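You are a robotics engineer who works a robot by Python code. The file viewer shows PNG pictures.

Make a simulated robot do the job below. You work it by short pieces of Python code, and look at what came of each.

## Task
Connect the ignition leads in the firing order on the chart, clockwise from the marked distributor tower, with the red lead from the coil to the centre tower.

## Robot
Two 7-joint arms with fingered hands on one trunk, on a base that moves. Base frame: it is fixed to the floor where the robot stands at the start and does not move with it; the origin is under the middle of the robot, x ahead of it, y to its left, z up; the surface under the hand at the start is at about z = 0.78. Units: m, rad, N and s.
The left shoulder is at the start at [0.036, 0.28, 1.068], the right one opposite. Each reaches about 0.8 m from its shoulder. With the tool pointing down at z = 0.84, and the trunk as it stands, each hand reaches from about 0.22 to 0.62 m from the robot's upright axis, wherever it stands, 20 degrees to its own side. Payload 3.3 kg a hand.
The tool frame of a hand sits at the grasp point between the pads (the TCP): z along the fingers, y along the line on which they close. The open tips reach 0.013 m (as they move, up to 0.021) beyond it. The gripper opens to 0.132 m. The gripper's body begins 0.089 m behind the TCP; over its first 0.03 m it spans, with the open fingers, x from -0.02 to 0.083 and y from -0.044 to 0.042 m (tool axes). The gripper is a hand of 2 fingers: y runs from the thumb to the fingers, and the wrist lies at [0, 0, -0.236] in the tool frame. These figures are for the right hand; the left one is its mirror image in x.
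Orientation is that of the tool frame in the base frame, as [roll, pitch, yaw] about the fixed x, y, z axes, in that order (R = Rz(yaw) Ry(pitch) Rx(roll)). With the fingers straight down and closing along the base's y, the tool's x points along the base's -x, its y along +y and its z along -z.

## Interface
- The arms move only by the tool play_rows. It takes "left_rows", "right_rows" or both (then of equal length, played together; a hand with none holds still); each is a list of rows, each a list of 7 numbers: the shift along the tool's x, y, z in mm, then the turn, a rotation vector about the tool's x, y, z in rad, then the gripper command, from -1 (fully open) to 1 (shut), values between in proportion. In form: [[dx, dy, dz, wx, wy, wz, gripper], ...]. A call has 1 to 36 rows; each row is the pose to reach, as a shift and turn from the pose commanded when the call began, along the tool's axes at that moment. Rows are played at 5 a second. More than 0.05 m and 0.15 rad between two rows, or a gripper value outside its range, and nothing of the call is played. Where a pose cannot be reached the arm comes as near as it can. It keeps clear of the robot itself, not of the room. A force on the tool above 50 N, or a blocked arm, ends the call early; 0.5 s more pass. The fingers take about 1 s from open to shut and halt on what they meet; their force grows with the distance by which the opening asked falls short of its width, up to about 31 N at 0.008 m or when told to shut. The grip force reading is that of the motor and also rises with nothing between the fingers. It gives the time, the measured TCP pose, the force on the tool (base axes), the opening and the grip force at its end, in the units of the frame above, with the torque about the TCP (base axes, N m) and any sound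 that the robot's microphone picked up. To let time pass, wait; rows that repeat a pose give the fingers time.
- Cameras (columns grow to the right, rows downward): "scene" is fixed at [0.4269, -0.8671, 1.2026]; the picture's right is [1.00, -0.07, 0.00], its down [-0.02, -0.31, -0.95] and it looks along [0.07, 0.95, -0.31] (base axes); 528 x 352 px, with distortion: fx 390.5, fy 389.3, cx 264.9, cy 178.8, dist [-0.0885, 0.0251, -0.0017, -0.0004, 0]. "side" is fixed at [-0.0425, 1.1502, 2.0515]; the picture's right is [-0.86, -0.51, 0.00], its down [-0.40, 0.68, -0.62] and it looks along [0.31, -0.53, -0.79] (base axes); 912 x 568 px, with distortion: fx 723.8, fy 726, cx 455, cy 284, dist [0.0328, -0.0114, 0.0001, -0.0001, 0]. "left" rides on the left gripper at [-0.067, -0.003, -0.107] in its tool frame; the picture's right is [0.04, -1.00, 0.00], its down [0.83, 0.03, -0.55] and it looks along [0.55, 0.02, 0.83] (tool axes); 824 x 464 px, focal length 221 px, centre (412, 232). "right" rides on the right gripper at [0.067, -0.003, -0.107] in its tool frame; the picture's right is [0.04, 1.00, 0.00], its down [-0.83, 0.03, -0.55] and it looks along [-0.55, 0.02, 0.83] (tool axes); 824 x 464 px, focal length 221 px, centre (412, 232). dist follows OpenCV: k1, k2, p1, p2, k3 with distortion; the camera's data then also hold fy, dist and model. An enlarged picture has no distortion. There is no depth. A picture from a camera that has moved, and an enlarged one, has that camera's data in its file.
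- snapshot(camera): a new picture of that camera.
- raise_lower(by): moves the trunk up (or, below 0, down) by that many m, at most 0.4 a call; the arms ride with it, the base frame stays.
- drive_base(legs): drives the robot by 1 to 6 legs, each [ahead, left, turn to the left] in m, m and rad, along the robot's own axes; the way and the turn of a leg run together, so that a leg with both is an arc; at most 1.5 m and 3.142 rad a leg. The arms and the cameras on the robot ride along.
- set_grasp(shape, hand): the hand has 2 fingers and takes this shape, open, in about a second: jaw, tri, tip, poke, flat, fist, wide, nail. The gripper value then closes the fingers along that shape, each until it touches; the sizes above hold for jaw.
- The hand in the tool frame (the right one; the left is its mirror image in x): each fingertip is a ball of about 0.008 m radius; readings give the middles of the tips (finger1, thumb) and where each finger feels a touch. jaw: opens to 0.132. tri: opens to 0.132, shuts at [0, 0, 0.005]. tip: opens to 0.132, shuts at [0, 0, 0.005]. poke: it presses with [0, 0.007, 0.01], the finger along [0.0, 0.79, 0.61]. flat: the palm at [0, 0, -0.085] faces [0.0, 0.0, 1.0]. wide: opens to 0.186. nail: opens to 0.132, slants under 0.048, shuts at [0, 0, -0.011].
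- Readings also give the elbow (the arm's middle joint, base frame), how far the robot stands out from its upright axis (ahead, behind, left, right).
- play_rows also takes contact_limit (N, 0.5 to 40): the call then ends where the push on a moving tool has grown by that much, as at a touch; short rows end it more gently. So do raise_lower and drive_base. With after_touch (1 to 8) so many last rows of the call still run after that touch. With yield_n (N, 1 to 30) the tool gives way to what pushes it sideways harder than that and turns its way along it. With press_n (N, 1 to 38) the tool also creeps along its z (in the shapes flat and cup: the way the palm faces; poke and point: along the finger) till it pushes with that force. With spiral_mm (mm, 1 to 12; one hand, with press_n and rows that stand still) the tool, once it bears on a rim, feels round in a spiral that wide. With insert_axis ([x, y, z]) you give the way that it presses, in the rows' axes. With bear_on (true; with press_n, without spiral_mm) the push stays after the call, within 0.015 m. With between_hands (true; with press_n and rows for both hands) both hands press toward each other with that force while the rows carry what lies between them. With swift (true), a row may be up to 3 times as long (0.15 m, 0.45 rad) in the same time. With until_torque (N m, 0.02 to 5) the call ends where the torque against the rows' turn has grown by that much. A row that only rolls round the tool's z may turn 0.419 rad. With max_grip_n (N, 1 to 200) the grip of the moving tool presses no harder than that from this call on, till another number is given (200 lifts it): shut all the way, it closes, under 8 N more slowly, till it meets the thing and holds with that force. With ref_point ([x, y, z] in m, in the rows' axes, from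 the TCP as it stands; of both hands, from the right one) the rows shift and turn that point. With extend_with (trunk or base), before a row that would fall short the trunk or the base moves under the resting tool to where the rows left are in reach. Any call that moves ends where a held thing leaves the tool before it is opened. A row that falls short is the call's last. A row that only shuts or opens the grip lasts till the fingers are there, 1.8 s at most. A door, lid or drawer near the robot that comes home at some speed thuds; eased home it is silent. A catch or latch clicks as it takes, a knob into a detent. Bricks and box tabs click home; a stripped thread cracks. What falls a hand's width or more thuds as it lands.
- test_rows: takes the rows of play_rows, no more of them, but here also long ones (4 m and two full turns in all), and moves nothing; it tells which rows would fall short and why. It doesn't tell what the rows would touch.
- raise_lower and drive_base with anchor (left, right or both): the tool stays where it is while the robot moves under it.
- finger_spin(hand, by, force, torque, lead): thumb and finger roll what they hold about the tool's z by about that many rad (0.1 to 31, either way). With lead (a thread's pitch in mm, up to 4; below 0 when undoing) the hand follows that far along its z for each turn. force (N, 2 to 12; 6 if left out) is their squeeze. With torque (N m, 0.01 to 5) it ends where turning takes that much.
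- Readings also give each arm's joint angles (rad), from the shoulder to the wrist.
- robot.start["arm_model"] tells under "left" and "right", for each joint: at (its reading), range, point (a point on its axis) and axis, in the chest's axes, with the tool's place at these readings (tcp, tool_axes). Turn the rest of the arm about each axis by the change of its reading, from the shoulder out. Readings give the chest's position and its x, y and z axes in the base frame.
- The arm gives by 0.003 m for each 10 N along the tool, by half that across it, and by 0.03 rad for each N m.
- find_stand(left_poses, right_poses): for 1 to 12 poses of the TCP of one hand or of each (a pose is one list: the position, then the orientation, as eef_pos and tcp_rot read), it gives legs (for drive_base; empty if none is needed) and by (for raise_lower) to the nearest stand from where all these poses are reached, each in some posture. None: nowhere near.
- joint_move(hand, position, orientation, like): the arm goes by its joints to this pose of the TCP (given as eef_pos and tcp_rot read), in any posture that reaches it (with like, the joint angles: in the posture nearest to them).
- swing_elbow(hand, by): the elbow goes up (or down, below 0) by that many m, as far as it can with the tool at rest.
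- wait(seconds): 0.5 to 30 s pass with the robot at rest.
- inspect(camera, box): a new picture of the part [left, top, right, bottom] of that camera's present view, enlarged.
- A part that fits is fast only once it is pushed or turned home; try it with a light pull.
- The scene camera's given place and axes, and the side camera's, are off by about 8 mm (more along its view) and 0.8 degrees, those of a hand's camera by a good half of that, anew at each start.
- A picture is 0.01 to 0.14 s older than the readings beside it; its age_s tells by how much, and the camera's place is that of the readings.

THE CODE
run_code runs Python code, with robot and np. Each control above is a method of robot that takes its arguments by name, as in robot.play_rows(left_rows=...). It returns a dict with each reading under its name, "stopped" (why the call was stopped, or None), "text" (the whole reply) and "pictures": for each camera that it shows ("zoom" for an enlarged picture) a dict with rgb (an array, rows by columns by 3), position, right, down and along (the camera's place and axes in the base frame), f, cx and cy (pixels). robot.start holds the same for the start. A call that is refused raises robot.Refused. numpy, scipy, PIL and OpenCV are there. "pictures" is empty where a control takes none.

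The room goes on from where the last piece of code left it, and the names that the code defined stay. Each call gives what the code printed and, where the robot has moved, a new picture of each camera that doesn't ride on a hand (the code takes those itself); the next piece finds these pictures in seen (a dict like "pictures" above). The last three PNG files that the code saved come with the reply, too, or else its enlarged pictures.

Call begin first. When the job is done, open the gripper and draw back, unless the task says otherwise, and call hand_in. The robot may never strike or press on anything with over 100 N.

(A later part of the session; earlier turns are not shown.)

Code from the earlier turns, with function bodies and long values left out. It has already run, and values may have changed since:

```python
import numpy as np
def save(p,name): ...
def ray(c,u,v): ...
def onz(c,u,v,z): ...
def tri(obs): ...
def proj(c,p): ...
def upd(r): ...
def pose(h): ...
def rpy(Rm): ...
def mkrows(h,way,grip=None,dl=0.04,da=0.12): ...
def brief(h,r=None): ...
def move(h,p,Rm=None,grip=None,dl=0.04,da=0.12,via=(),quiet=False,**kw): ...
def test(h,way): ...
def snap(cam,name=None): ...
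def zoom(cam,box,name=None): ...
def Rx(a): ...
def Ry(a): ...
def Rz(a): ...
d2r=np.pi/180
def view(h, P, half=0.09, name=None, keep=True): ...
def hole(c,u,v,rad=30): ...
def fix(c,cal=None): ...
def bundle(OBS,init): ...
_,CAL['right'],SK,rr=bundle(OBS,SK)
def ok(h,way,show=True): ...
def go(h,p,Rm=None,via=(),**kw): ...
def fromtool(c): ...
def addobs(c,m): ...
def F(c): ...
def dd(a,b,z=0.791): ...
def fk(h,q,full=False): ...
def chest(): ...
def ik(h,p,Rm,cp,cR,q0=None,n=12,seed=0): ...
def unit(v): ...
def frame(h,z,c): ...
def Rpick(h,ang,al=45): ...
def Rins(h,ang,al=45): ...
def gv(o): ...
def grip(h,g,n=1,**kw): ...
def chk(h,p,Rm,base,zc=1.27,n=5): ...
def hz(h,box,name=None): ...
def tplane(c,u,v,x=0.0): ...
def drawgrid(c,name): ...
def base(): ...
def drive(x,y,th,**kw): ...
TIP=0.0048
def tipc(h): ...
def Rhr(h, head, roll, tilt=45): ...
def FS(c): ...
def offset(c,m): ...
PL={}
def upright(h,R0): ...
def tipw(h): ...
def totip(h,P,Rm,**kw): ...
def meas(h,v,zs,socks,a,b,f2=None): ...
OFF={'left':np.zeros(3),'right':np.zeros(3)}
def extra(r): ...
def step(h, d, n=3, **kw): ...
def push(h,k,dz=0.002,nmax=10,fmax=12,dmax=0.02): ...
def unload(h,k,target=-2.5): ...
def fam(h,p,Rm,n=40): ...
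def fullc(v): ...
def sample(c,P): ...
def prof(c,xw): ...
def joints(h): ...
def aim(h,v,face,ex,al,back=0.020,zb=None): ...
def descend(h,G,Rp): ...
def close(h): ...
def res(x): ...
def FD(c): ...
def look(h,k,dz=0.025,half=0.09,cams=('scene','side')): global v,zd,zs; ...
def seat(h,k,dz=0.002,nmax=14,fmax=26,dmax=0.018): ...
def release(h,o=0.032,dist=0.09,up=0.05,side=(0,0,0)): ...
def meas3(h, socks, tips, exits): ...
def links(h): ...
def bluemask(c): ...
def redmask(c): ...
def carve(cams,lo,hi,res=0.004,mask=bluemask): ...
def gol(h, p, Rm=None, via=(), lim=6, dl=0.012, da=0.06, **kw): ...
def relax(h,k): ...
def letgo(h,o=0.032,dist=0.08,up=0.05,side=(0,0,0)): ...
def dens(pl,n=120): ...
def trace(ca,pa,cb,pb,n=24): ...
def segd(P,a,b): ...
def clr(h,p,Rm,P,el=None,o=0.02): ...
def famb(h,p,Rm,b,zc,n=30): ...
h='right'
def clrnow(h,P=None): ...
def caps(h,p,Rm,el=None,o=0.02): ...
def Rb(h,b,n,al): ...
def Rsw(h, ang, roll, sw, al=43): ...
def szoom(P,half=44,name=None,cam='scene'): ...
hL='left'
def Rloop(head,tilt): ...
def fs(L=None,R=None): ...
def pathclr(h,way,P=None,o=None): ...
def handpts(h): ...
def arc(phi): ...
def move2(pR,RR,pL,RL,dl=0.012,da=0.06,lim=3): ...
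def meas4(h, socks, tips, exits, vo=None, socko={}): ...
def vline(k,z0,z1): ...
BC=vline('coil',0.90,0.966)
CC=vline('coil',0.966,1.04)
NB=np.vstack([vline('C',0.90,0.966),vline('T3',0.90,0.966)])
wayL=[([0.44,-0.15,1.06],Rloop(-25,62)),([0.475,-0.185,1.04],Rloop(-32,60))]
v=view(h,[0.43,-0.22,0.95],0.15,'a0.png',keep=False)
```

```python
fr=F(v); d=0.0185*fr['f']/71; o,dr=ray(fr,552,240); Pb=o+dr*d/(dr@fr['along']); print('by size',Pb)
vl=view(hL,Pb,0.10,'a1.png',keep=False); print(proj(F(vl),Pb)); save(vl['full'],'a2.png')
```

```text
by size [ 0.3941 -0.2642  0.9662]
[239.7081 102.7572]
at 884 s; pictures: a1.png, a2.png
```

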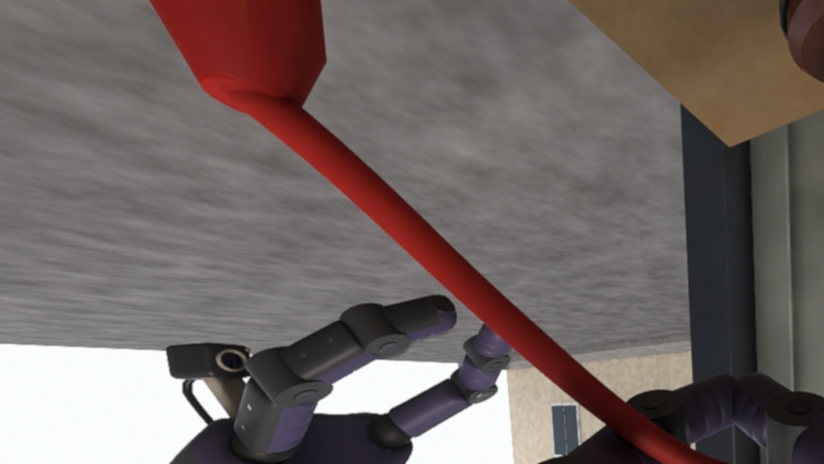

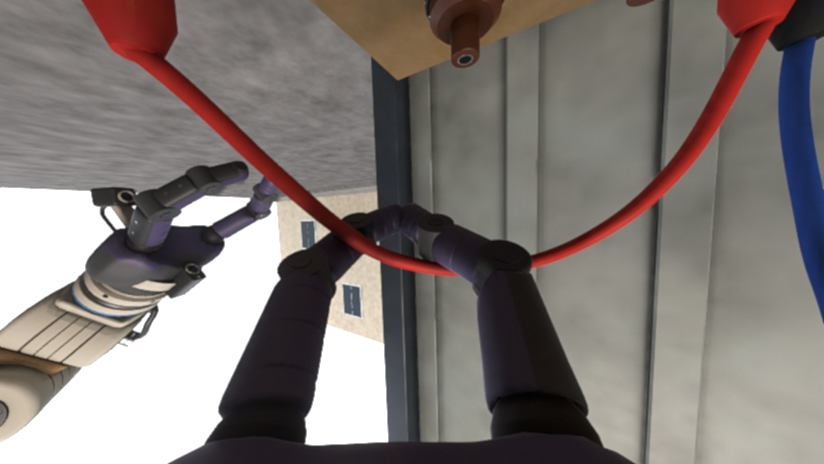

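```python
print(tri([(F(v),545,322),(F(vl),252,90)]))
gol(h,[0.42,-0.36,0.975],Rins(h,42,40),lim=3); joints(h)
grip(h,gv(0.05),2)
gol(hL,[0.505,-0.195,1.035],Rloop(-34,60),lim=2.5,dl=0.008); clrnow(hL)
robot.wait(seconds=1.5)
v=view(h,[0.44,-0.28,0.96],0.10,'a0.png',keep=False)
vl=view(hL,[0.44,-0.28,0.99],0.10,'a1.png',keep=False)
zs=szoom(np.array([0.44,-0.28,0.97]),80,'a2.png')
```

```text
(array([ 0.3904, -0.2205,  0.9836]), [0.6, 0.6])
right t 887.5 pos [0.4194, -0.3595, 0.9751] rot [-3.138, 0.877, -2.409] F [0.2, 0.1, 0.6] T [0.03, 0.0, -0.01] open 0.0291 gf 0.1 stop None
right [1.018, 1.517, -1.414, 2.03, -0.34, -0.045, -0.23] elbow [0.0852, -0.6158, 1.2433]
right t 888.5 pos [0.4195, -0.3594, 0.9752] rot [-3.14, 0.88, -2.407] F [-0.6, 0.8, -0.4] T [0.01, -0.02, 0.03] open 0.0503 gf 0.1 stop None
  tips [[-0.0001, 0.0327, 0.0049], [-0.0002, -0.0322, 0.0044]]
left hand would fall short: row 1 (row 1: the arm would meet the robot's body; short by 0.011 m and 0.017 rad; no clear posture reaches the last pose from here; it does with the base 0.1 m ahead and 0.0 to the left; it does with the tool turned by [-0.14, -0.209, 0.0] rad about the base axes; with extend_with the robot looks for a place from which the rows are in reach)
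left fingertips at the last pose, as now bent (base frame): [[0.504, -0.204, 1.032], [0.508, -0.195, 1.033]]
Traceback (most recent call last):
  File "code164", line 4, in <module>
    gol(hL,[0.505,-0.195,1.035],Rloop(-34,60),lim=2.5,dl=0.008); clrnow(hL)
    ~~~^^^^^^^^^^^^^^^^^^^^^^^^^^^^^^^^^^^^^^^^^^^^^^^^^^^^^^^^
  File "code93", line 5, in gol
    if not ok(h,[(q,Rq)]): raise RuntimeError('not reachable')
                           ^^^^^^^^^^^^^^^^^^^^^^^^^^^^^^^^^^^
RuntimeError: not reachable
at 889 s; pictures: scene, side
```

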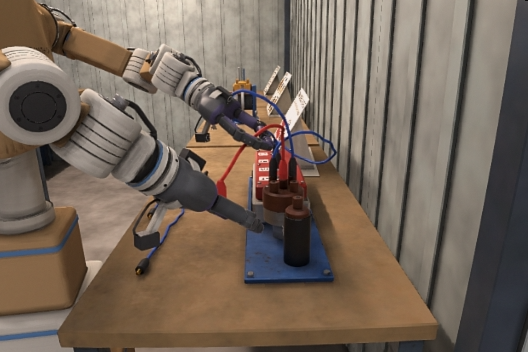

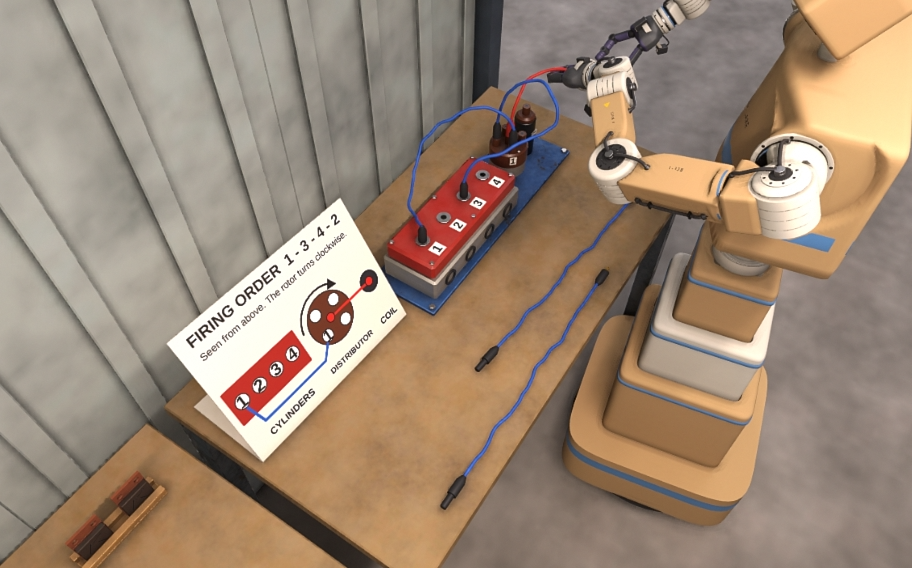

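```python
print(proj(robot.start['pictures']['scene'],[0.3904,-0.2205,0.9836]))
for q,Rq in [([0.515,-0.185,1.03],Rloop(-34,52)),([0.51,-0.18,1.03],Rloop(-36,55)),([0.50,-0.185,1.03],Rloop(-34,55))]:
    g=ok(hL,[(q,Rq)],show=False); print(q,g); pathclr(hL,[(q,Rq)])
    if g: break
```

```text
[216.9172 183.3877]
[0.515, -0.185, 1.03] False
path clearance [(0.041, 'wr')]
[0.51, -0.18, 1.03] False
path clearance [(0.032, 'wr')]
[0.5, -0.185, 1.03] False
path clearance [(0.046, 'wr')]
at 889 s; pictures: scene, side
```

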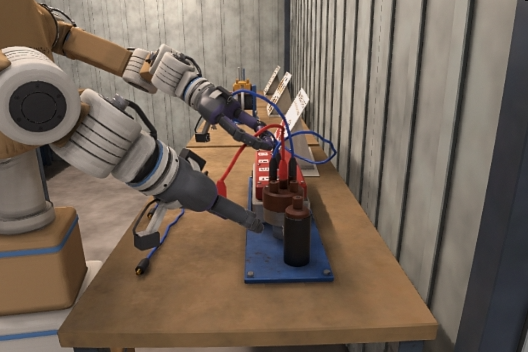

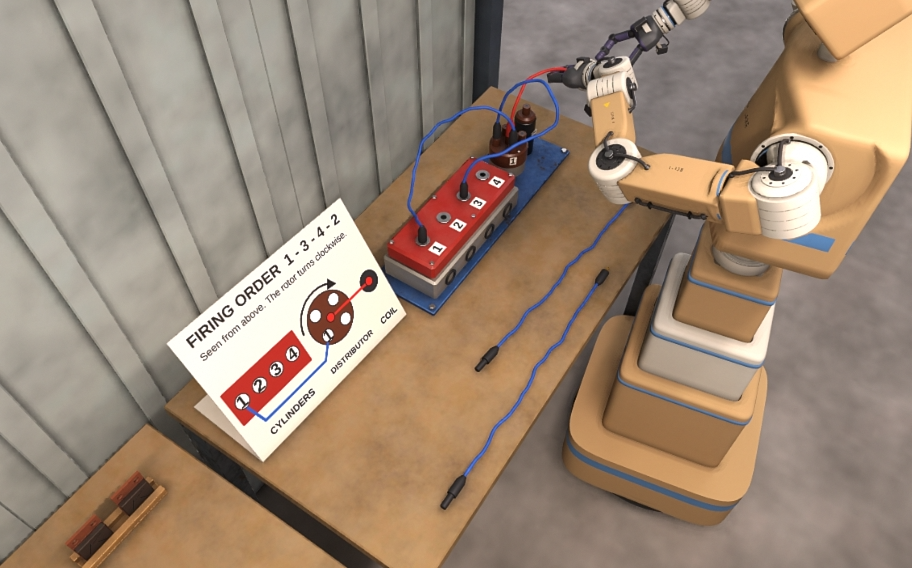

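```python
drive(-0.06,-0.06,-2,anchor='both',contact_limit=4); joints(h); clrnow(hL)
gol(hL,[0.505,-0.195,1.035],Rloop(-34,60),lim=2.5,dl=0.008); clrnow(hL)
upd(robot.wait(seconds=1.5))
v=view(h,[0.43,-0.25,0.96],0.10,'a0.png',keep=False)
vl=view(hL,[0.43,-0.25,0.99],0.10,'a1.png',keep=False)
zs=szoom(np.array([0.44,-0.25,0.97]),80,'a2.png')
```

```text
base [-0.0568, -0.0624, -0.029] stop None L [0.4727, -0.1842, 1.0395] R [0.4206, -0.3613, 0.9732]
right [1.115, 1.201, -1.353, 1.838, -0.536, -0.016, -0.269] elbow [0.0698, -0.6071, 1.2088]
clear {'ftip': 0.157, 'fmid': 0.159, 'fprox': 0.135, 'ttip': 0.125, 'tmid': 0.086, 'tprox': 0.083, 'palm': 0.069, 'cam': 0.101, 'wr': 0.064, 'fore': 0.06}
left [1.1, -0.01, -1.248, 1.463, -0.442, -1.021, -0.15] elbow [0.2336, 0.1824, 1.1336]
left t 892.7 pos [0.5073, -0.1951, 1.0344] rot [3.14, -1.045, -0.589] F [-1.0, 0.4, -0.3] T [0.0, 0.02, 0.01] open 0.0 gf 31.7 stop None
clear {'ftip': 0.166, 'fmid': 0.166, 'fprox': 0.134, 'ttip': 0.134, 'tmid': 0.093, 'tprox': 0.085, 'palm': 0.067, 'cam': 0.099, 'wr': 0.05, 'fore': 0.035}
left [1.145, -0.061, -1.248, 1.258, -0.417, -0.853, -0.211] elbow [0.2404, 0.1683, 1.1489]
at 894 s; pictures: scene, side, a0.png, a1.png, a2.png
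```

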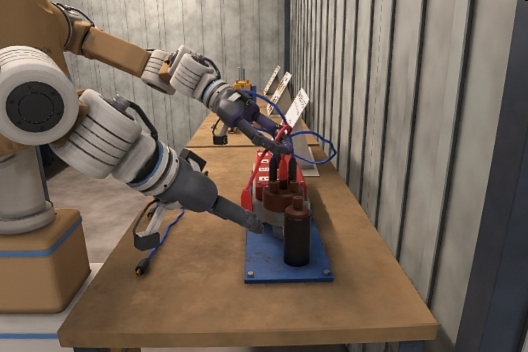

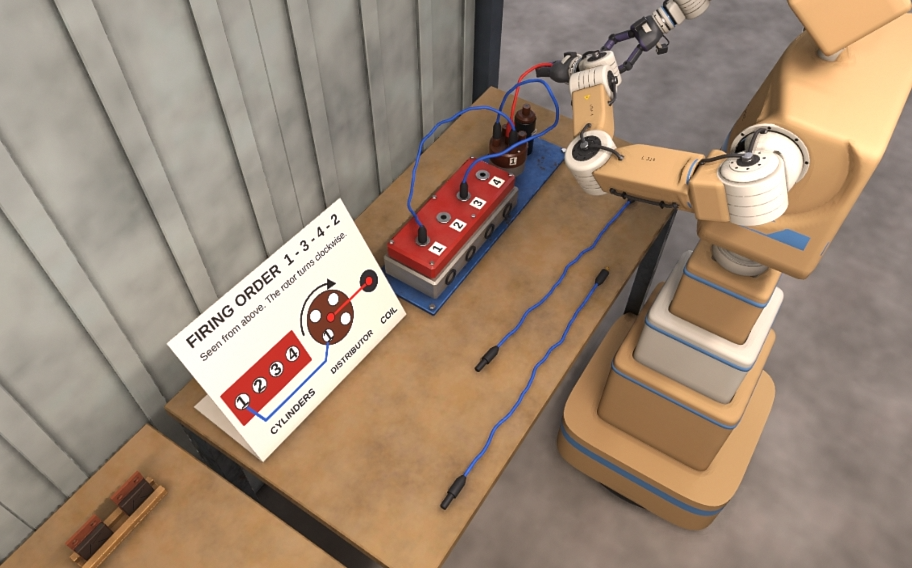

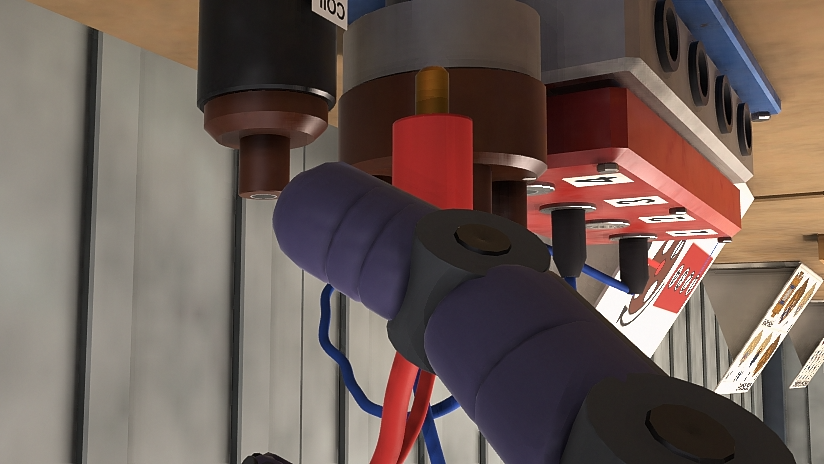

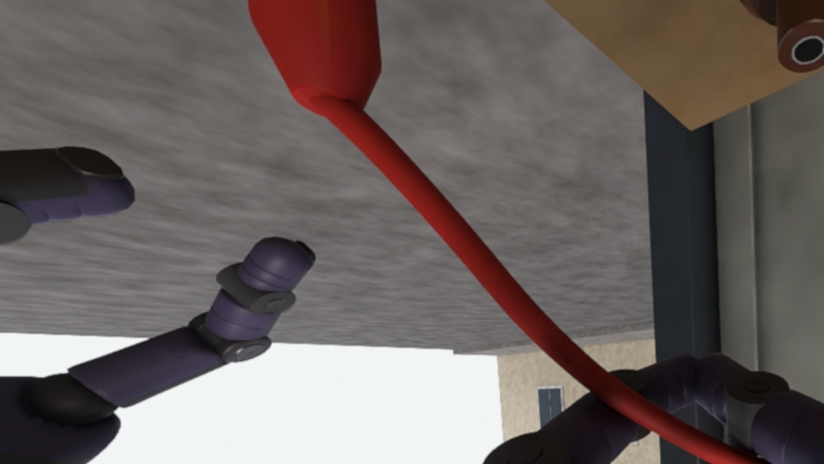

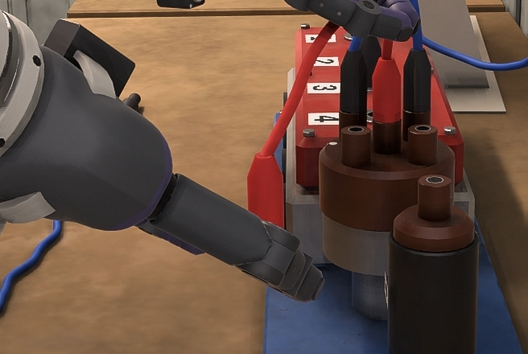

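```python
fl=F(vl); fl['position']=fl['position']-OFF['left']; fr=F(v); fr['position']=fr['position']-OFF['right']
ex,e=tri([(fl,328,97),(FS(zs),265,158)]); print('exit',ex,e)
o,dr=ray(fr,433,122); t=(ex[:2]-o[:2])@dr[:2]/(dr[:2]@dr[:2]); print('face on right ray',o+dr*t)
print('psi',np.degrees(np.arctan2(ex[1]-SK['C'][1],ex[0]-SK['C'][0]))%360)
Gb=ex-[0,0,0.021]+OFF[h]; Rg=Rins(h,35,40); tdir=unit([Rg[0,2],Rg[1,2],0])
pre=Gb-Rg[:,2]*TIP-tdir*0.035
print(pre, min(clr(h,Gb-Rg[:,2]*TIP,Rg,handpts(hL),None,0.05).items(),key=lambda x:x[1]))
gol(h,pre,Rg,via=[(pre-tdir*0.025+[0.0,-0.01,0],Rg)],lim=3); joints(h)
v=view(h,Gb,0.08,'a0.png',keep=False); print(proj(F(v),Gb))
zs=szoom(Gb,80,'a2.png')
```

```text
exit [ 0.4322 -0.2296  0.9713] [0.8, 0.8]
face on right ray [ 0.4346 -0.2308  0.9284]
psi 244.15630153606568
[ 0.4026 -0.2521  0.9525] ('fprox', 0.082)
right t 900.4 pos [0.403, -0.2505, 0.9518] rot [3.139, 0.867, -2.534] F [0.1, 0.7, 0.5] T [-0.01, 0.02, -0.02] open 0.0503 gf 0.0 stop None
right [1.031, 0.96, -1.37, 2.054, -0.513, -0.552, -0.066] elbow [0.1155, -0.5671, 1.1676]
[407.0509 239.5026]
at 900 s; pictures: scene, side, a0.png, a2.png
```

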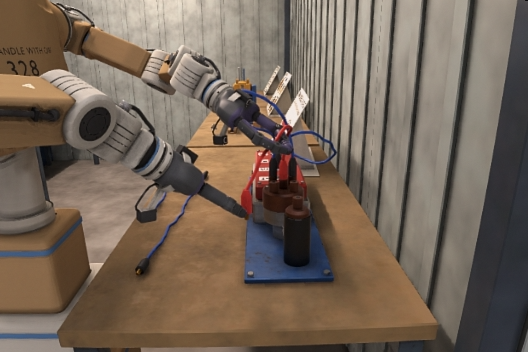

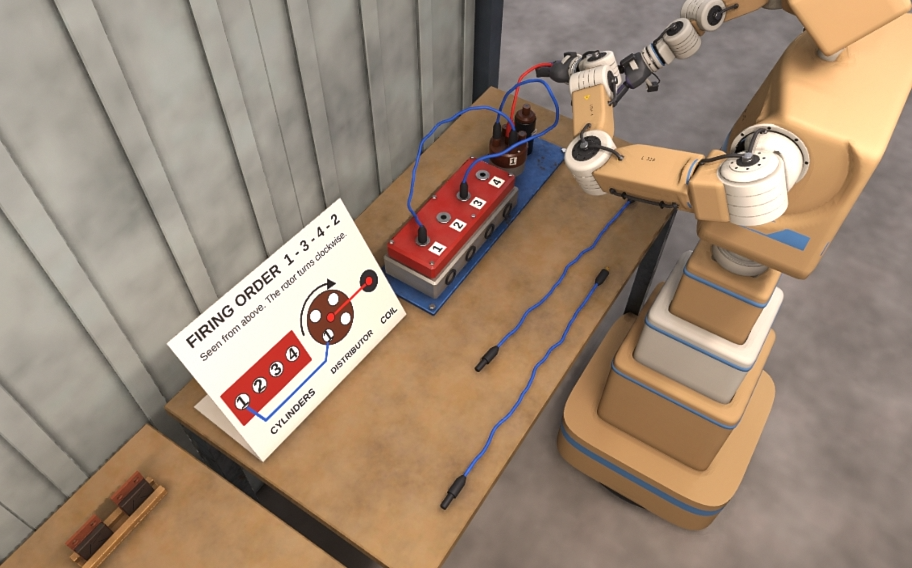

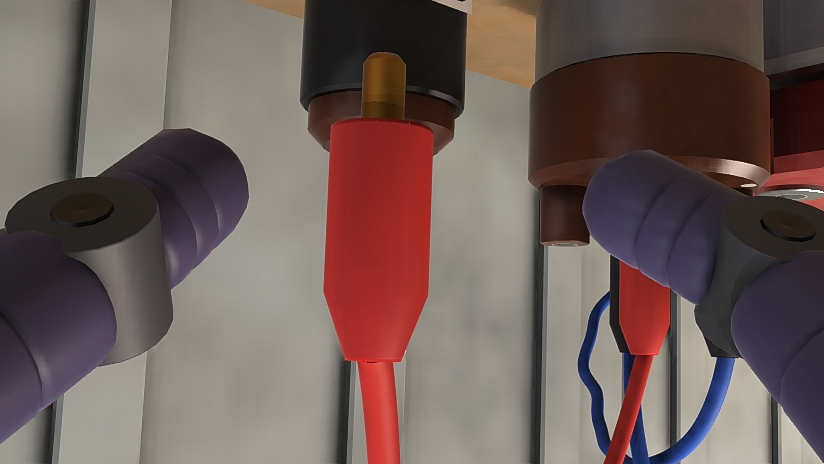

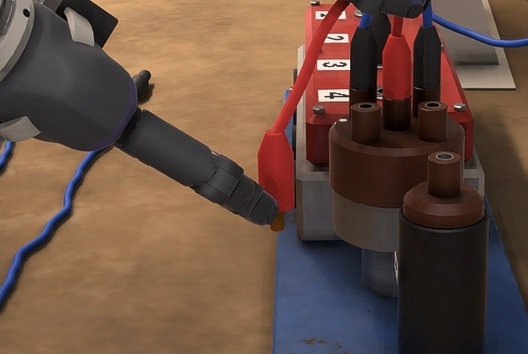

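```python
fr2=F(v); fr1=dict(fr); fr1['position']=fr['position']+OFF['right']
face,e=tri([(fr1,433,122),(fr2,382,126)]); print('face (own frame)',face,e)
o,dr=ray(fr2,378,240); print('by size',o+dr*(0.0185*fr2['f']/103)/(dr@fr2['along']))
fr3=dict(fr2); fr3['position']=fr2['position']-OFF[h]
ex2,e=tri([(fr3,373,358),(FS(zs),274,133),(fl,328,97)]); print('exit',ex2+OFF[h],e)
Gb=(face+[0,0,0.021]+ex2+OFF[h]-[0,0,0.021])/2; print(Gb)
gol(h,Gb-Rg[:,2]*TIP,Rg,via=[(Gb-Rg[:,2]*TIP-tdir*0.022,Rg)],lim=3,dl=0.006)
grip(h,gv(0.034),2)
v=view(h,tipc(h),0.07,'a0.png',keep=False)
vl=view(hL,Gb,0.10,'a1.png',keep=False)
zs=szoom(Gb,44,'a2.png')
```

```text
face (own frame) [ 0.434  -0.2367  0.9292] [0.1, 0.1]
by size [ 0.434  -0.2366  0.9502]
exit [ 0.4348 -0.2336  0.9709] [2.0, 2.4, 2.2]
[ 0.4344 -0.2352  0.9501]
right t 902.6 pos [0.4321, -0.2353, 0.9536] rot [-3.14, 0.875, -2.53] F [0.6, 0.1, 0.0] T [0.03, -0.02, -0.01] open 0.0503 gf 0.0 stop None
right t 904.0 pos [0.432, -0.2356, 0.9534] rot [-3.14, 0.875, -2.53] F [-0.1, 0.9, -1.3] T [0.0, 0.03, -0.02] open 0.0347 gf 0.1 stop None
  tips [[-0.0004, 0.0247, 0.0047], [0.0004, -0.0261, 0.0056]]
at 905 s; pictures: scene, side, a0.png, a1.png, a2.png
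```

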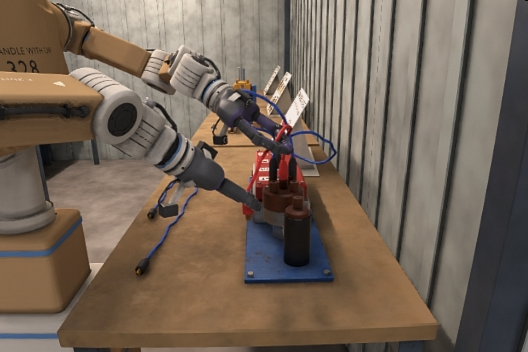

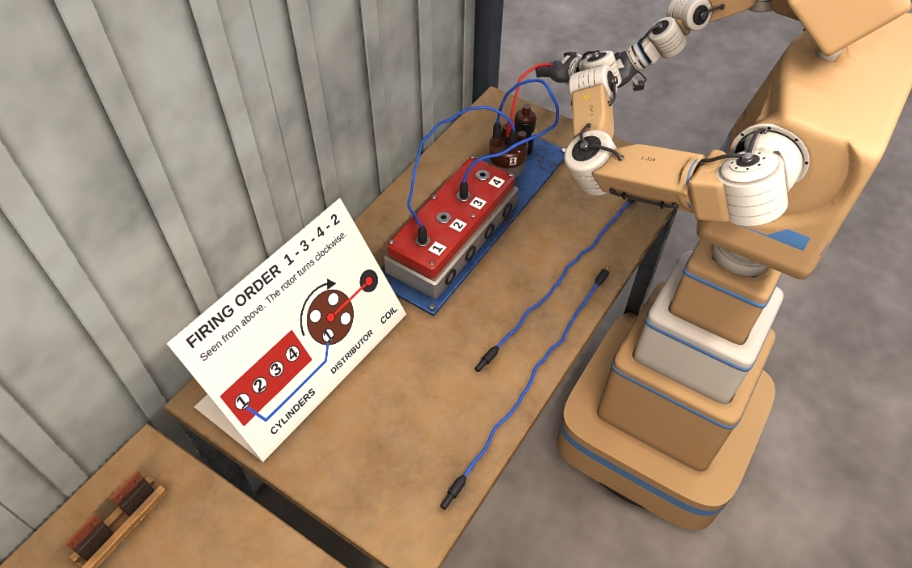

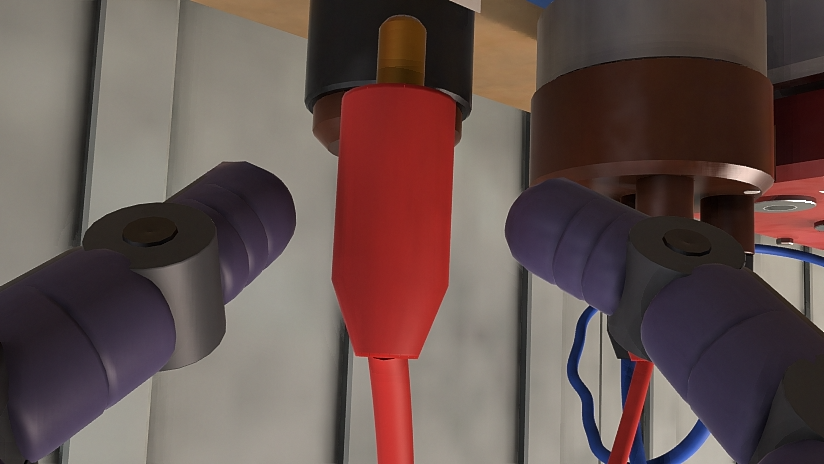

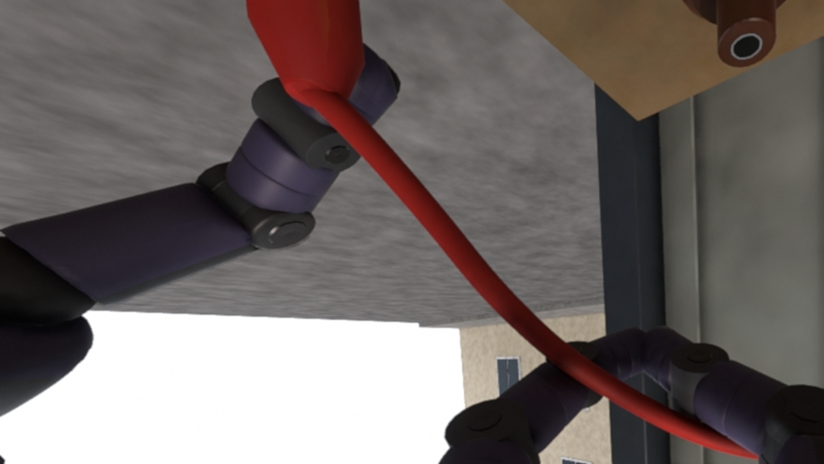

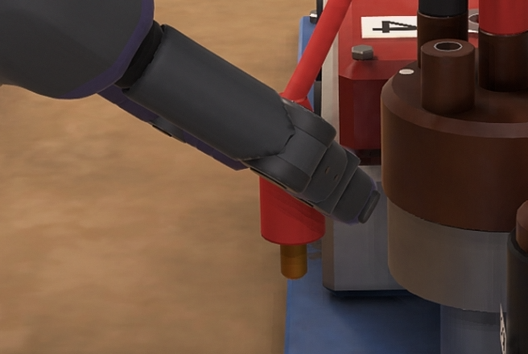

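```python
step(h,-tdir*0.0015+[0.0005,-0.0007,0],2)
grip(h,gv(0.022),2); r=grip(h,1.0,3); print(r.get('right_touch'))
v=view(h,tipc(h),0.07,'a0.png',keep=False)
zs=szoom(Gb,44,'a2.png')
```

```text
right t 906.7 pos [0.4315, -0.2378, 0.9537] rot [-3.14, 0.875, -2.53] F [0.8, 0.3, -0.6] T [0.01, 0.05, -0.02] open 0.022 gf 0.1 stop None
  tips [[-0.0003, 0.0196, 0.005], [-0.0001, -0.0196, 0.0055]]
right t 908.2 pos [0.4315, -0.2379, 0.9536] rot [-3.14, 0.875, -2.53] F [0.1, 1.4, -0.5] T [0.0, 0.0, -0.01] open 0.0153 gf 31.4 stop None
  tips [[0.0001, 0.0133, 0.004], [0.0001, -0.0145, 0.0041]]
[[0.0, 0.0103, 0.0045], [-0.0005, -0.0079, 0.0047]]
at 908 s; pictures: scene, side, a0.png, a2.png
```

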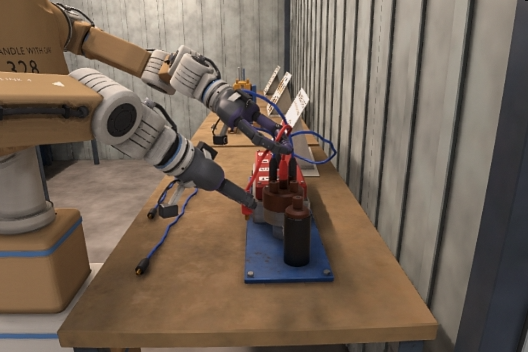

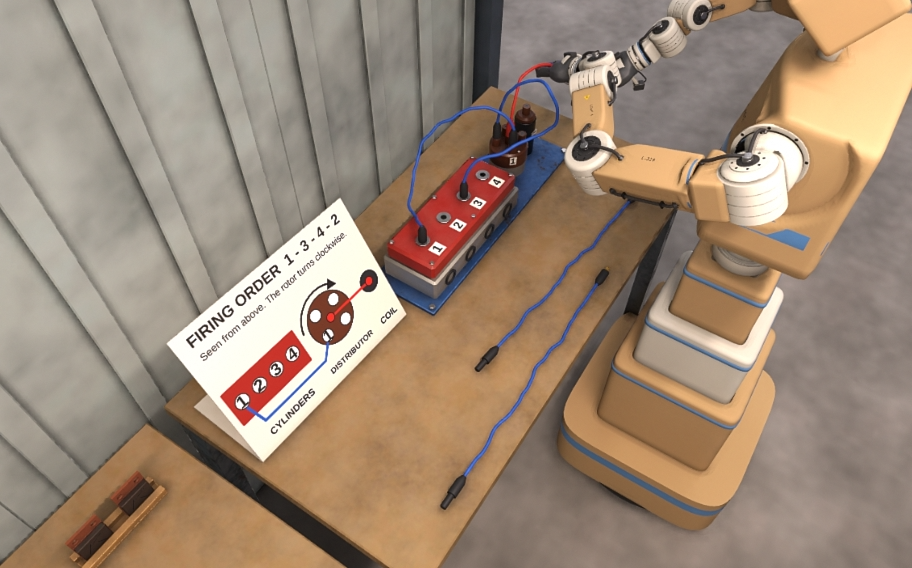

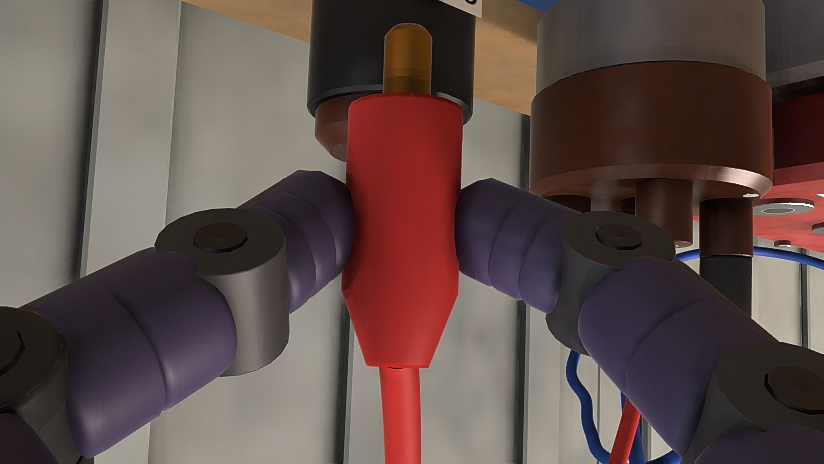

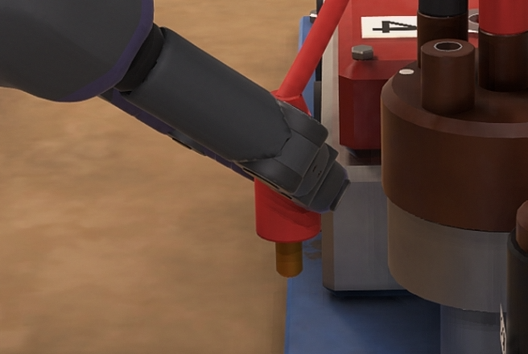

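```python
PL[h]=dict(tip=np.array([0.035*np.cos(40*d2r),0,0.0048+0.035*np.sin(40*d2r)]),ax=np.array([np.cos(40*d2r),0,np.sin(40*d2r)]))
grip(hL,gv(0.04),3)
p,Rm=pose(hL); bk=-unit([Rm[0,2],Rm[1,2],0])
wayL=[(p+bk*0.04+[0,0,0.004],Rm),(p+bk*0.085+[-0.01,-0.01,0.005],Rm)]
pathclr(hL,wayL)
for q,Rq in wayL: gol(hL,q,Rq,lim=2.5,dl=0.006); clrnow(hL); brief(h)
vl=view(hL,[0.48,-0.17,1.02],0.16,'a0.png',keep=False)
zs=szoom(np.array([0.46,-0.17,1.0]),90,'a2.png')
```

```text
left t 909.9 pos [0.507, -0.195, 1.0346] rot [3.137, -1.045, -0.588] F [0.1, -0.5, -0.3] T [-0.04, -0.02, -0.01] open 0.0401 gf 0.0 stop None
  tips [[0.0003, 0.0278, 0.0043], [0.0002, -0.0298, 0.0051]]
path clearance [(0.049, 'wr'), (0.049, 'wr')]
left t 911.9 pos [0.4718, -0.1735, 1.0396] rot [3.138, -1.042, -0.59] F [0.2, -0.4, -0.5] T [0.0, 0.01, -0.01] open 0.0386 gf 0.1 stop None
clear {'ftip': 0.163, 'fmid': 0.161, 'fprox': 0.123, 'ttip': 0.1, 'tmid': 0.072, 'tprox': 0.07, 'palm': 0.057, 'cam': 0.088, 'wr': 0.051, 'fore': 0.055}
left [1.087, 0.038, -1.218, 1.508, -0.489, -0.988, -0.155] elbow [0.2349, 0.1958, 1.132]
right t 911.9 pos [0.4315, -0.2378, 0.9537] rot [-3.14, 0.875, -2.53] F [0.3, 0.3, 0.9] T [0.01, 0.0, -0.03] open 0.0153 gf 31.0 stop None
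left t 914.2 pos [0.4272, -0.1564, 1.0397] rot [-3.137, -1.055, -0.598] F [-0.7, 0.8, -0.4] T [0.02, -0.02, 0.0] open 0.0384 gf 0.1 stop None
clear {'ftip': 0.158, 'fmid': 0.16, 'fprox': 0.129, 'ttip': 0.098, 'tmid': 0.072, 'tprox': 0.072, 'palm': 0.064, 'cam': 0.089, 'wr': 0.065, 'fore': 0.087}
left [1.012, 0.105, -1.215, 1.747, -0.534, -1.143, -0.103] elbow [0.223, 0.2165, 1.1114]
right t 914.2 pos [0.4314, -0.2379, 0.9536] rot [-3.14, 0.875, -2.53] F [-0.9, 0.5, -0.7] T [0.0, 0.03, -0.03] open 0.0153 gf 31.7 stop None
at 914 s; pictures: scene, side, a0.png, a2.png
```

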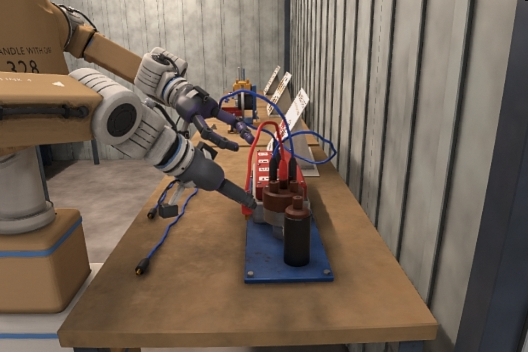

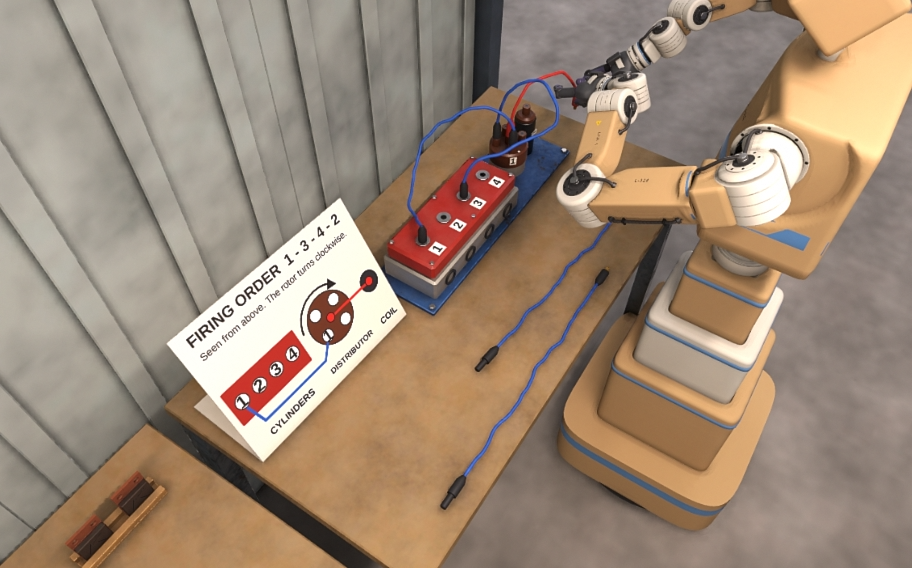

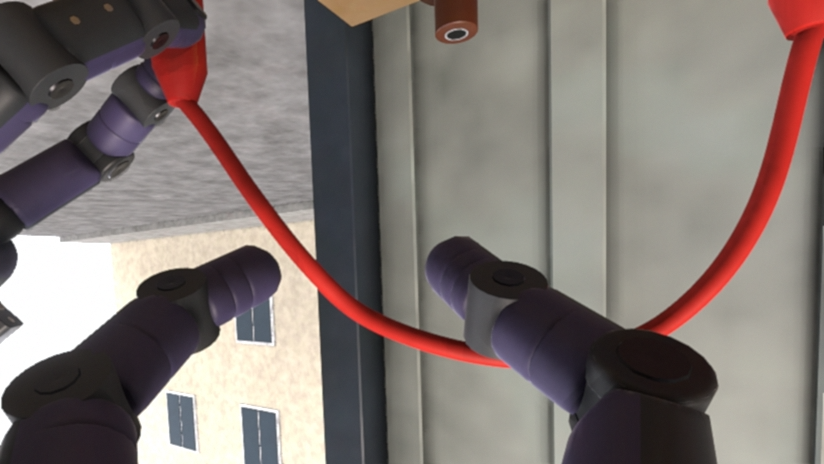

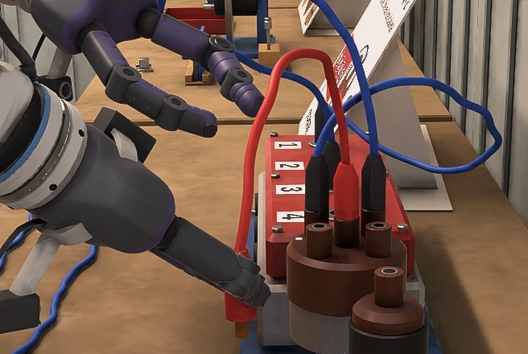

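```python
gol(hL,[0.375,-0.09,0.99],Rloop(-28,58),lim=3); clrnow(hL)
drive(-0.04,-0.06,13,anchor='both',contact_limit=4); joints(h); clrnow(hL)
Ri=Rins(h,98,40)
way=[([0.47,-0.225,0.985],Rins(h,60,40)),(SK['coil']+OFF[h]+[0,-0.004,0.018]-Ri@PL[h]['tip'],Ri)]
print(ok(h,way))
for q,Rq in way: gol(h,q,Rq,lim=3,dl=0.008,da=0.05); joints(h)
look(h,'coil',dz=0.025,half=0.08,cams=('scene',))
vl=view(hL,SK['coil']+[0,0.02,0.03],0.12,'a2.png',keep=False)
print('left: coil',proj(F(vl),SK['coil']+OFF[hL]),'tip',proj(F(vl),tipw(h)-OFF[h]+OFF[hL]))
```

```text
left t 918.8 pos [0.3734, -0.0907, 0.9907] rot [3.136, -1.01, -0.481] F [-0.2, -0.4, 0.6] T [-0.02, -0.01, 0.03] open 0.0384 gf 0.0 stop None
clear {'ftip': 0.151, 'fmid': 0.15, 'fprox': 0.124, 'ttip': 0.098, 'tmid': 0.069, 'tprox': 0.068, 'palm': 0.071, 'cam': 0.129, 'wr': 0.084, 'fore': 0.128}
left [0.976, 0.297, -1.443, 2.028, -0.363, -1.337, 0.003] elbow [0.2095, 0.2734, 1.1003]
base [-0.0382, -0.0607, 0.223] stop None L [0.3743, -0.0894, 0.989] R [0.4316, -0.2373, 0.9529]
right [0.883, 1.3, -1.398, 2.276, -0.26, -0.667, -0.079] elbow [0.1864, -0.5716, 1.1998]
clear {'ftip': 0.149, 'fmid': 0.149, 'fprox': 0.122, 'ttip': 0.098, 'tmid': 0.069, 'tprox': 0.068, 'palm': 0.07, 'cam': 0.129, 'wr': 0.083, 'fore': 0.128}
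left [1.012, 0.066, -1.489, 1.836, -0.401, -1.157, -0.056] elbow [0.1634, 0.2658, 1.1097]
True
right t 924.7 pos [0.4704, -0.2264, 0.9849] rot [3.137, 0.874, -2.102] F [0.1, 0.1, 0.6] T [-0.01, -0.02, -0.04] open 0.015 gf 31.2 stop None
right [1.086, 1.257, -1.299, 1.932, -0.576, -0.002, -0.274] elbow [0.2041, -0.5634, 1.2185]
right t 928.5 pos [0.5351, -0.1766, 0.9872] rot [-3.139, 0.869, -1.428] F [-0.4, 0.5, -0.4] T [0.0, -0.01, -0.03] open 0.0149 gf 31.1 stop None
right [1.538, 0.494, -1.943, 0.593, -0.892, 1.121, -1.042] elbow [0.3276, -0.3811, 1.243]
hand: hole [424.4149  85.8854] tip [419.5569 172.9363]
scene: hole [293.022  241.9539] tip [298.9898 191.1754]
left: coil [334.0716 125.9764] tip [326.6427 190.2132]
at 928 s; pictures: scene, side, a0.png, a1.png, a2.png
```

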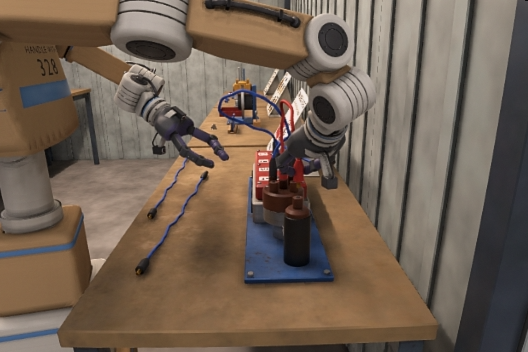

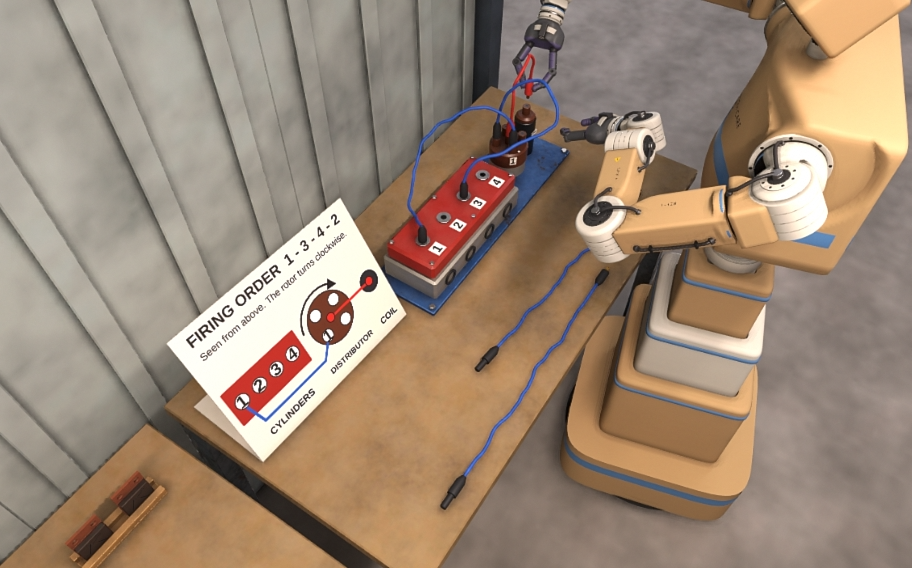

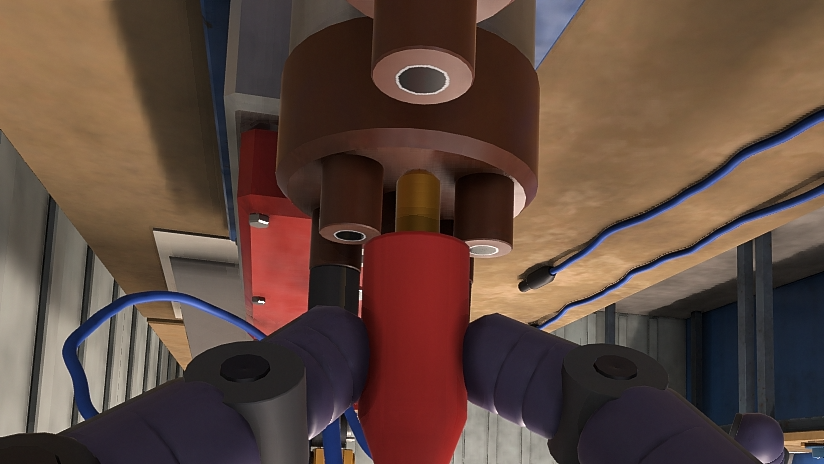

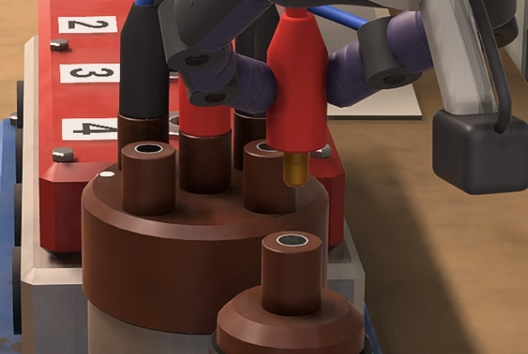

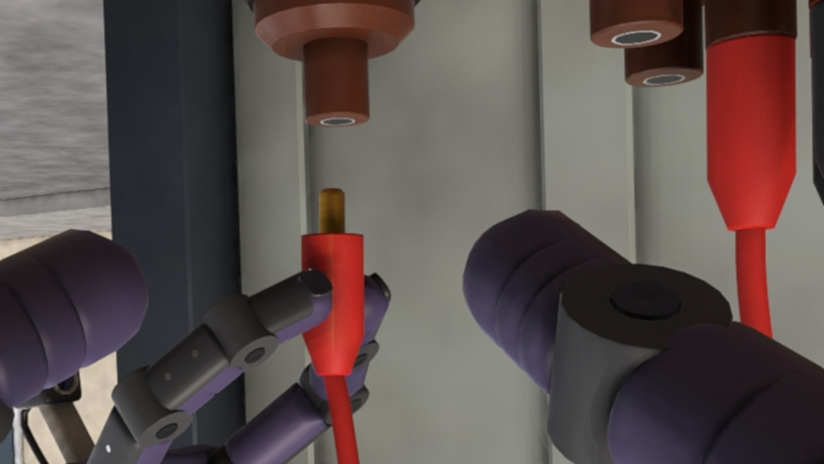

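```python
tp=meas4(h,{'coil':(422,79),'T4':(349,236),'T2':(484,250)},dict(h=(418,177),s=(295,185),o=(332,190)),dict(s=(295,12),o=(333,373)),vl,{'coil':(337,121),'T2':(636,38),'T4':(663,79)})
Ri=upright(h,Rins(h,93,40)); print(Ri[:,2],Ri[:,1])
tgt=SK['coil']+OFF[h]
print(ok(h,[(tgt+[0,0,0.005]-Ri@PL[h]['tip'],Ri),(tgt-[0,0,0.03]-Ri@PL[h]['tip'],Ri)]))
gol(h,tgt+[0,0,0.005]-Ri@PL[h]['tip'],Ri,lim=3,dl=0.004); joints(h)
look(h,'coil',dz=0.02,half=0.07,cams=('scene',))
vl=view(hL,SK['coil']+[0,0.02,0.03],0.12,'a2.png',keep=False)
```

```text
off [ 0.003  -0.0019 -0.0014] other [-0.0031  0.0006 -0.0006] tip [ 0.5319 -0.1719  0.9517] axis [ 0.0372  0.0064 -0.9993] len 0.0553 res [ 0.3 -0.5 -0.2 -0.8  0.9 -0.5 -0.2 -0.7  0.9  0.1 -0.9  0.3  0.5 -2.2 -1.1  0.9  0.3  0.6  0.3  0.4  0.8 -0.  -0.1 -0.4 -0.1  2.5  0.4  1.4] 
 tool {'tip': array([ 0.0263, -0.0001,  0.026 ]), 'ax': array([ 0.7625, -0.0361,  0.646 ])} al 40.271536619368234
[-0.0632  0.7607 -0.646 ] [-0.998  -0.0522  0.0361]
True
right t 929.6 pos [0.5341, -0.1735, 0.9719] rot [3.088, 0.871, -1.561] F [0.3, -0.7, -0.2] T [0.0, 0.0, -0.01] open 0.0149 gf 30.6 stop None
right [1.477, 0.541, -1.777, 0.654, -0.951, 0.963, -1.019] elbow [0.3285, -0.3918, 1.2295]
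hand: hole [399.7805 106.2148] tip [410.6013 138.1706]
scene: hole [293.0394 227.0458] tip [287.6479 211.6071]
at 930 s; pictures: scene, side, a0.png, a1.png, a2.png
```

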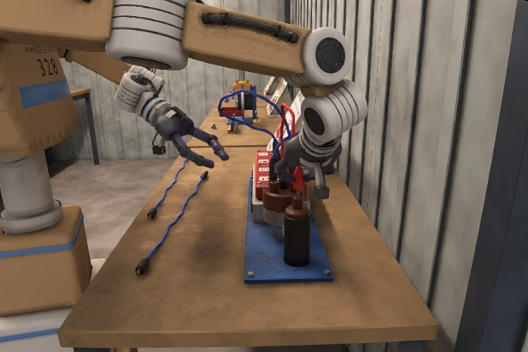

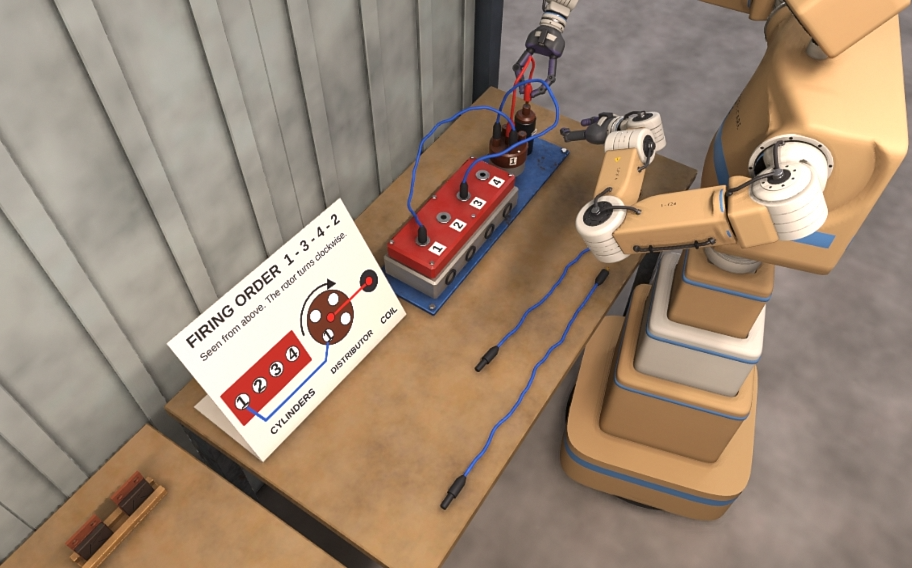

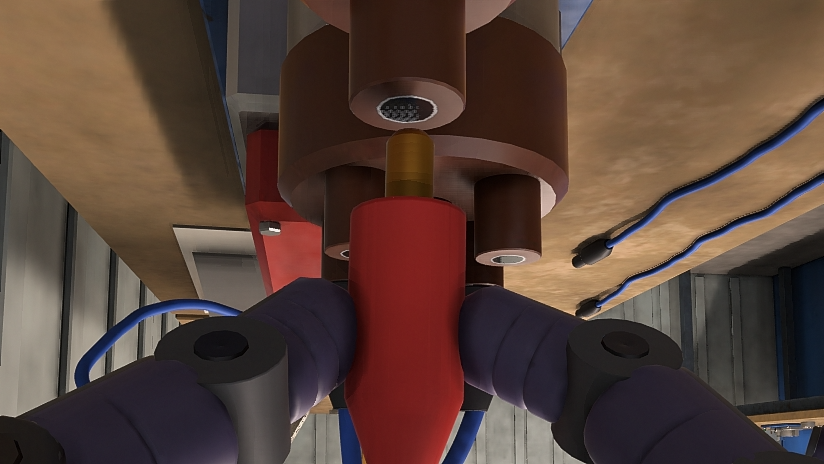

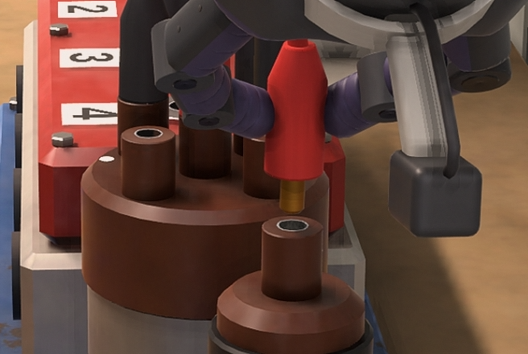

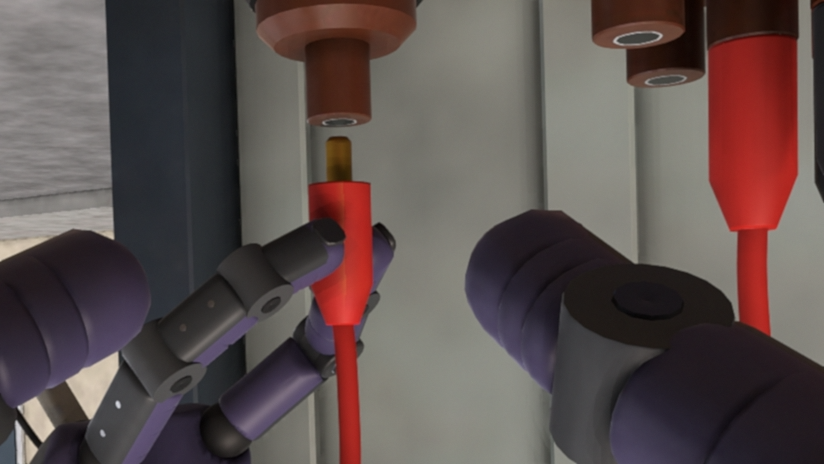

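```python
step(h,[0.0005,0,-0.002])
r=push(h,'coil',0.002,5,7,0.006)
d=SK['coil']+OFF[h]-tipw(h)
if d[2]>0.004:
    s=seat(h,'coil',dmax=0.018); print('snapped',s)
    if s: relax(h,'coil')
v=view(h,SK['coil']+[0,0,0.02]+OFF[h],0.07,'a0.png',keep=False)
vl=view(hL,SK['coil']+[0,0.02,0.03],0.12,'a2.png',keep=False)
```

```text
[ 0.2  1.2 -0.2] [-0.26  0.07  0.05] 0.0149 None []
[ 0.4 -1.4  1. ] [-0.52 -0.3   0.32] 0.0149 None []
[ 0.7 -1.4  3.1] [ 0.33 -0.58  0.77] 0.015 None []
[ 0.2 -0.1  4.5] [ 0.23 -0.33  2.83] 0.015 None []
[1.4 0.  5.6] [ 0.37 -0.64  3.77] 0.015 None []
[ 0.5 -0.9  8.9] [-0.7  -0.28  3.95] 0.015 None []
[ 1.1 -0.7  9.3] [-0.07 -0.36  6.24] 0.015 None []
[-0.7 -0.3  9. ] [-1.5  -0.47  9.43] 0.015 None []
[ 1.3 -0.8 10.9] [-0.8  -0.41 11.35] 0.015 None []
[ 1.2 -1.8 10.4] [-2.53 -1.06 15.43] 0.015 None []
[ 0.6  0.1 15.1] [-3.25 -1.05 11.37] 0.015 None ['heard: snap']
[ 0.7 -0.2 15.5] [-3.53 -0.81 15.57] 0.015 None []
snapped True
[ 0.7 -0.1 15.2] [-3.65, -0.48, 10.86] []
[ 0.8  0.1 15. ] [-3.3, -0.25, 6.12] []
[ 0.9  0.3 14.8] [-2.4, 0.64, 3.31] []
[ 1.   0.3 14.6] [-2.26, 0.48, 0.4] []
at 942 s; pictures: scene, side, a0.png, a2.png
```

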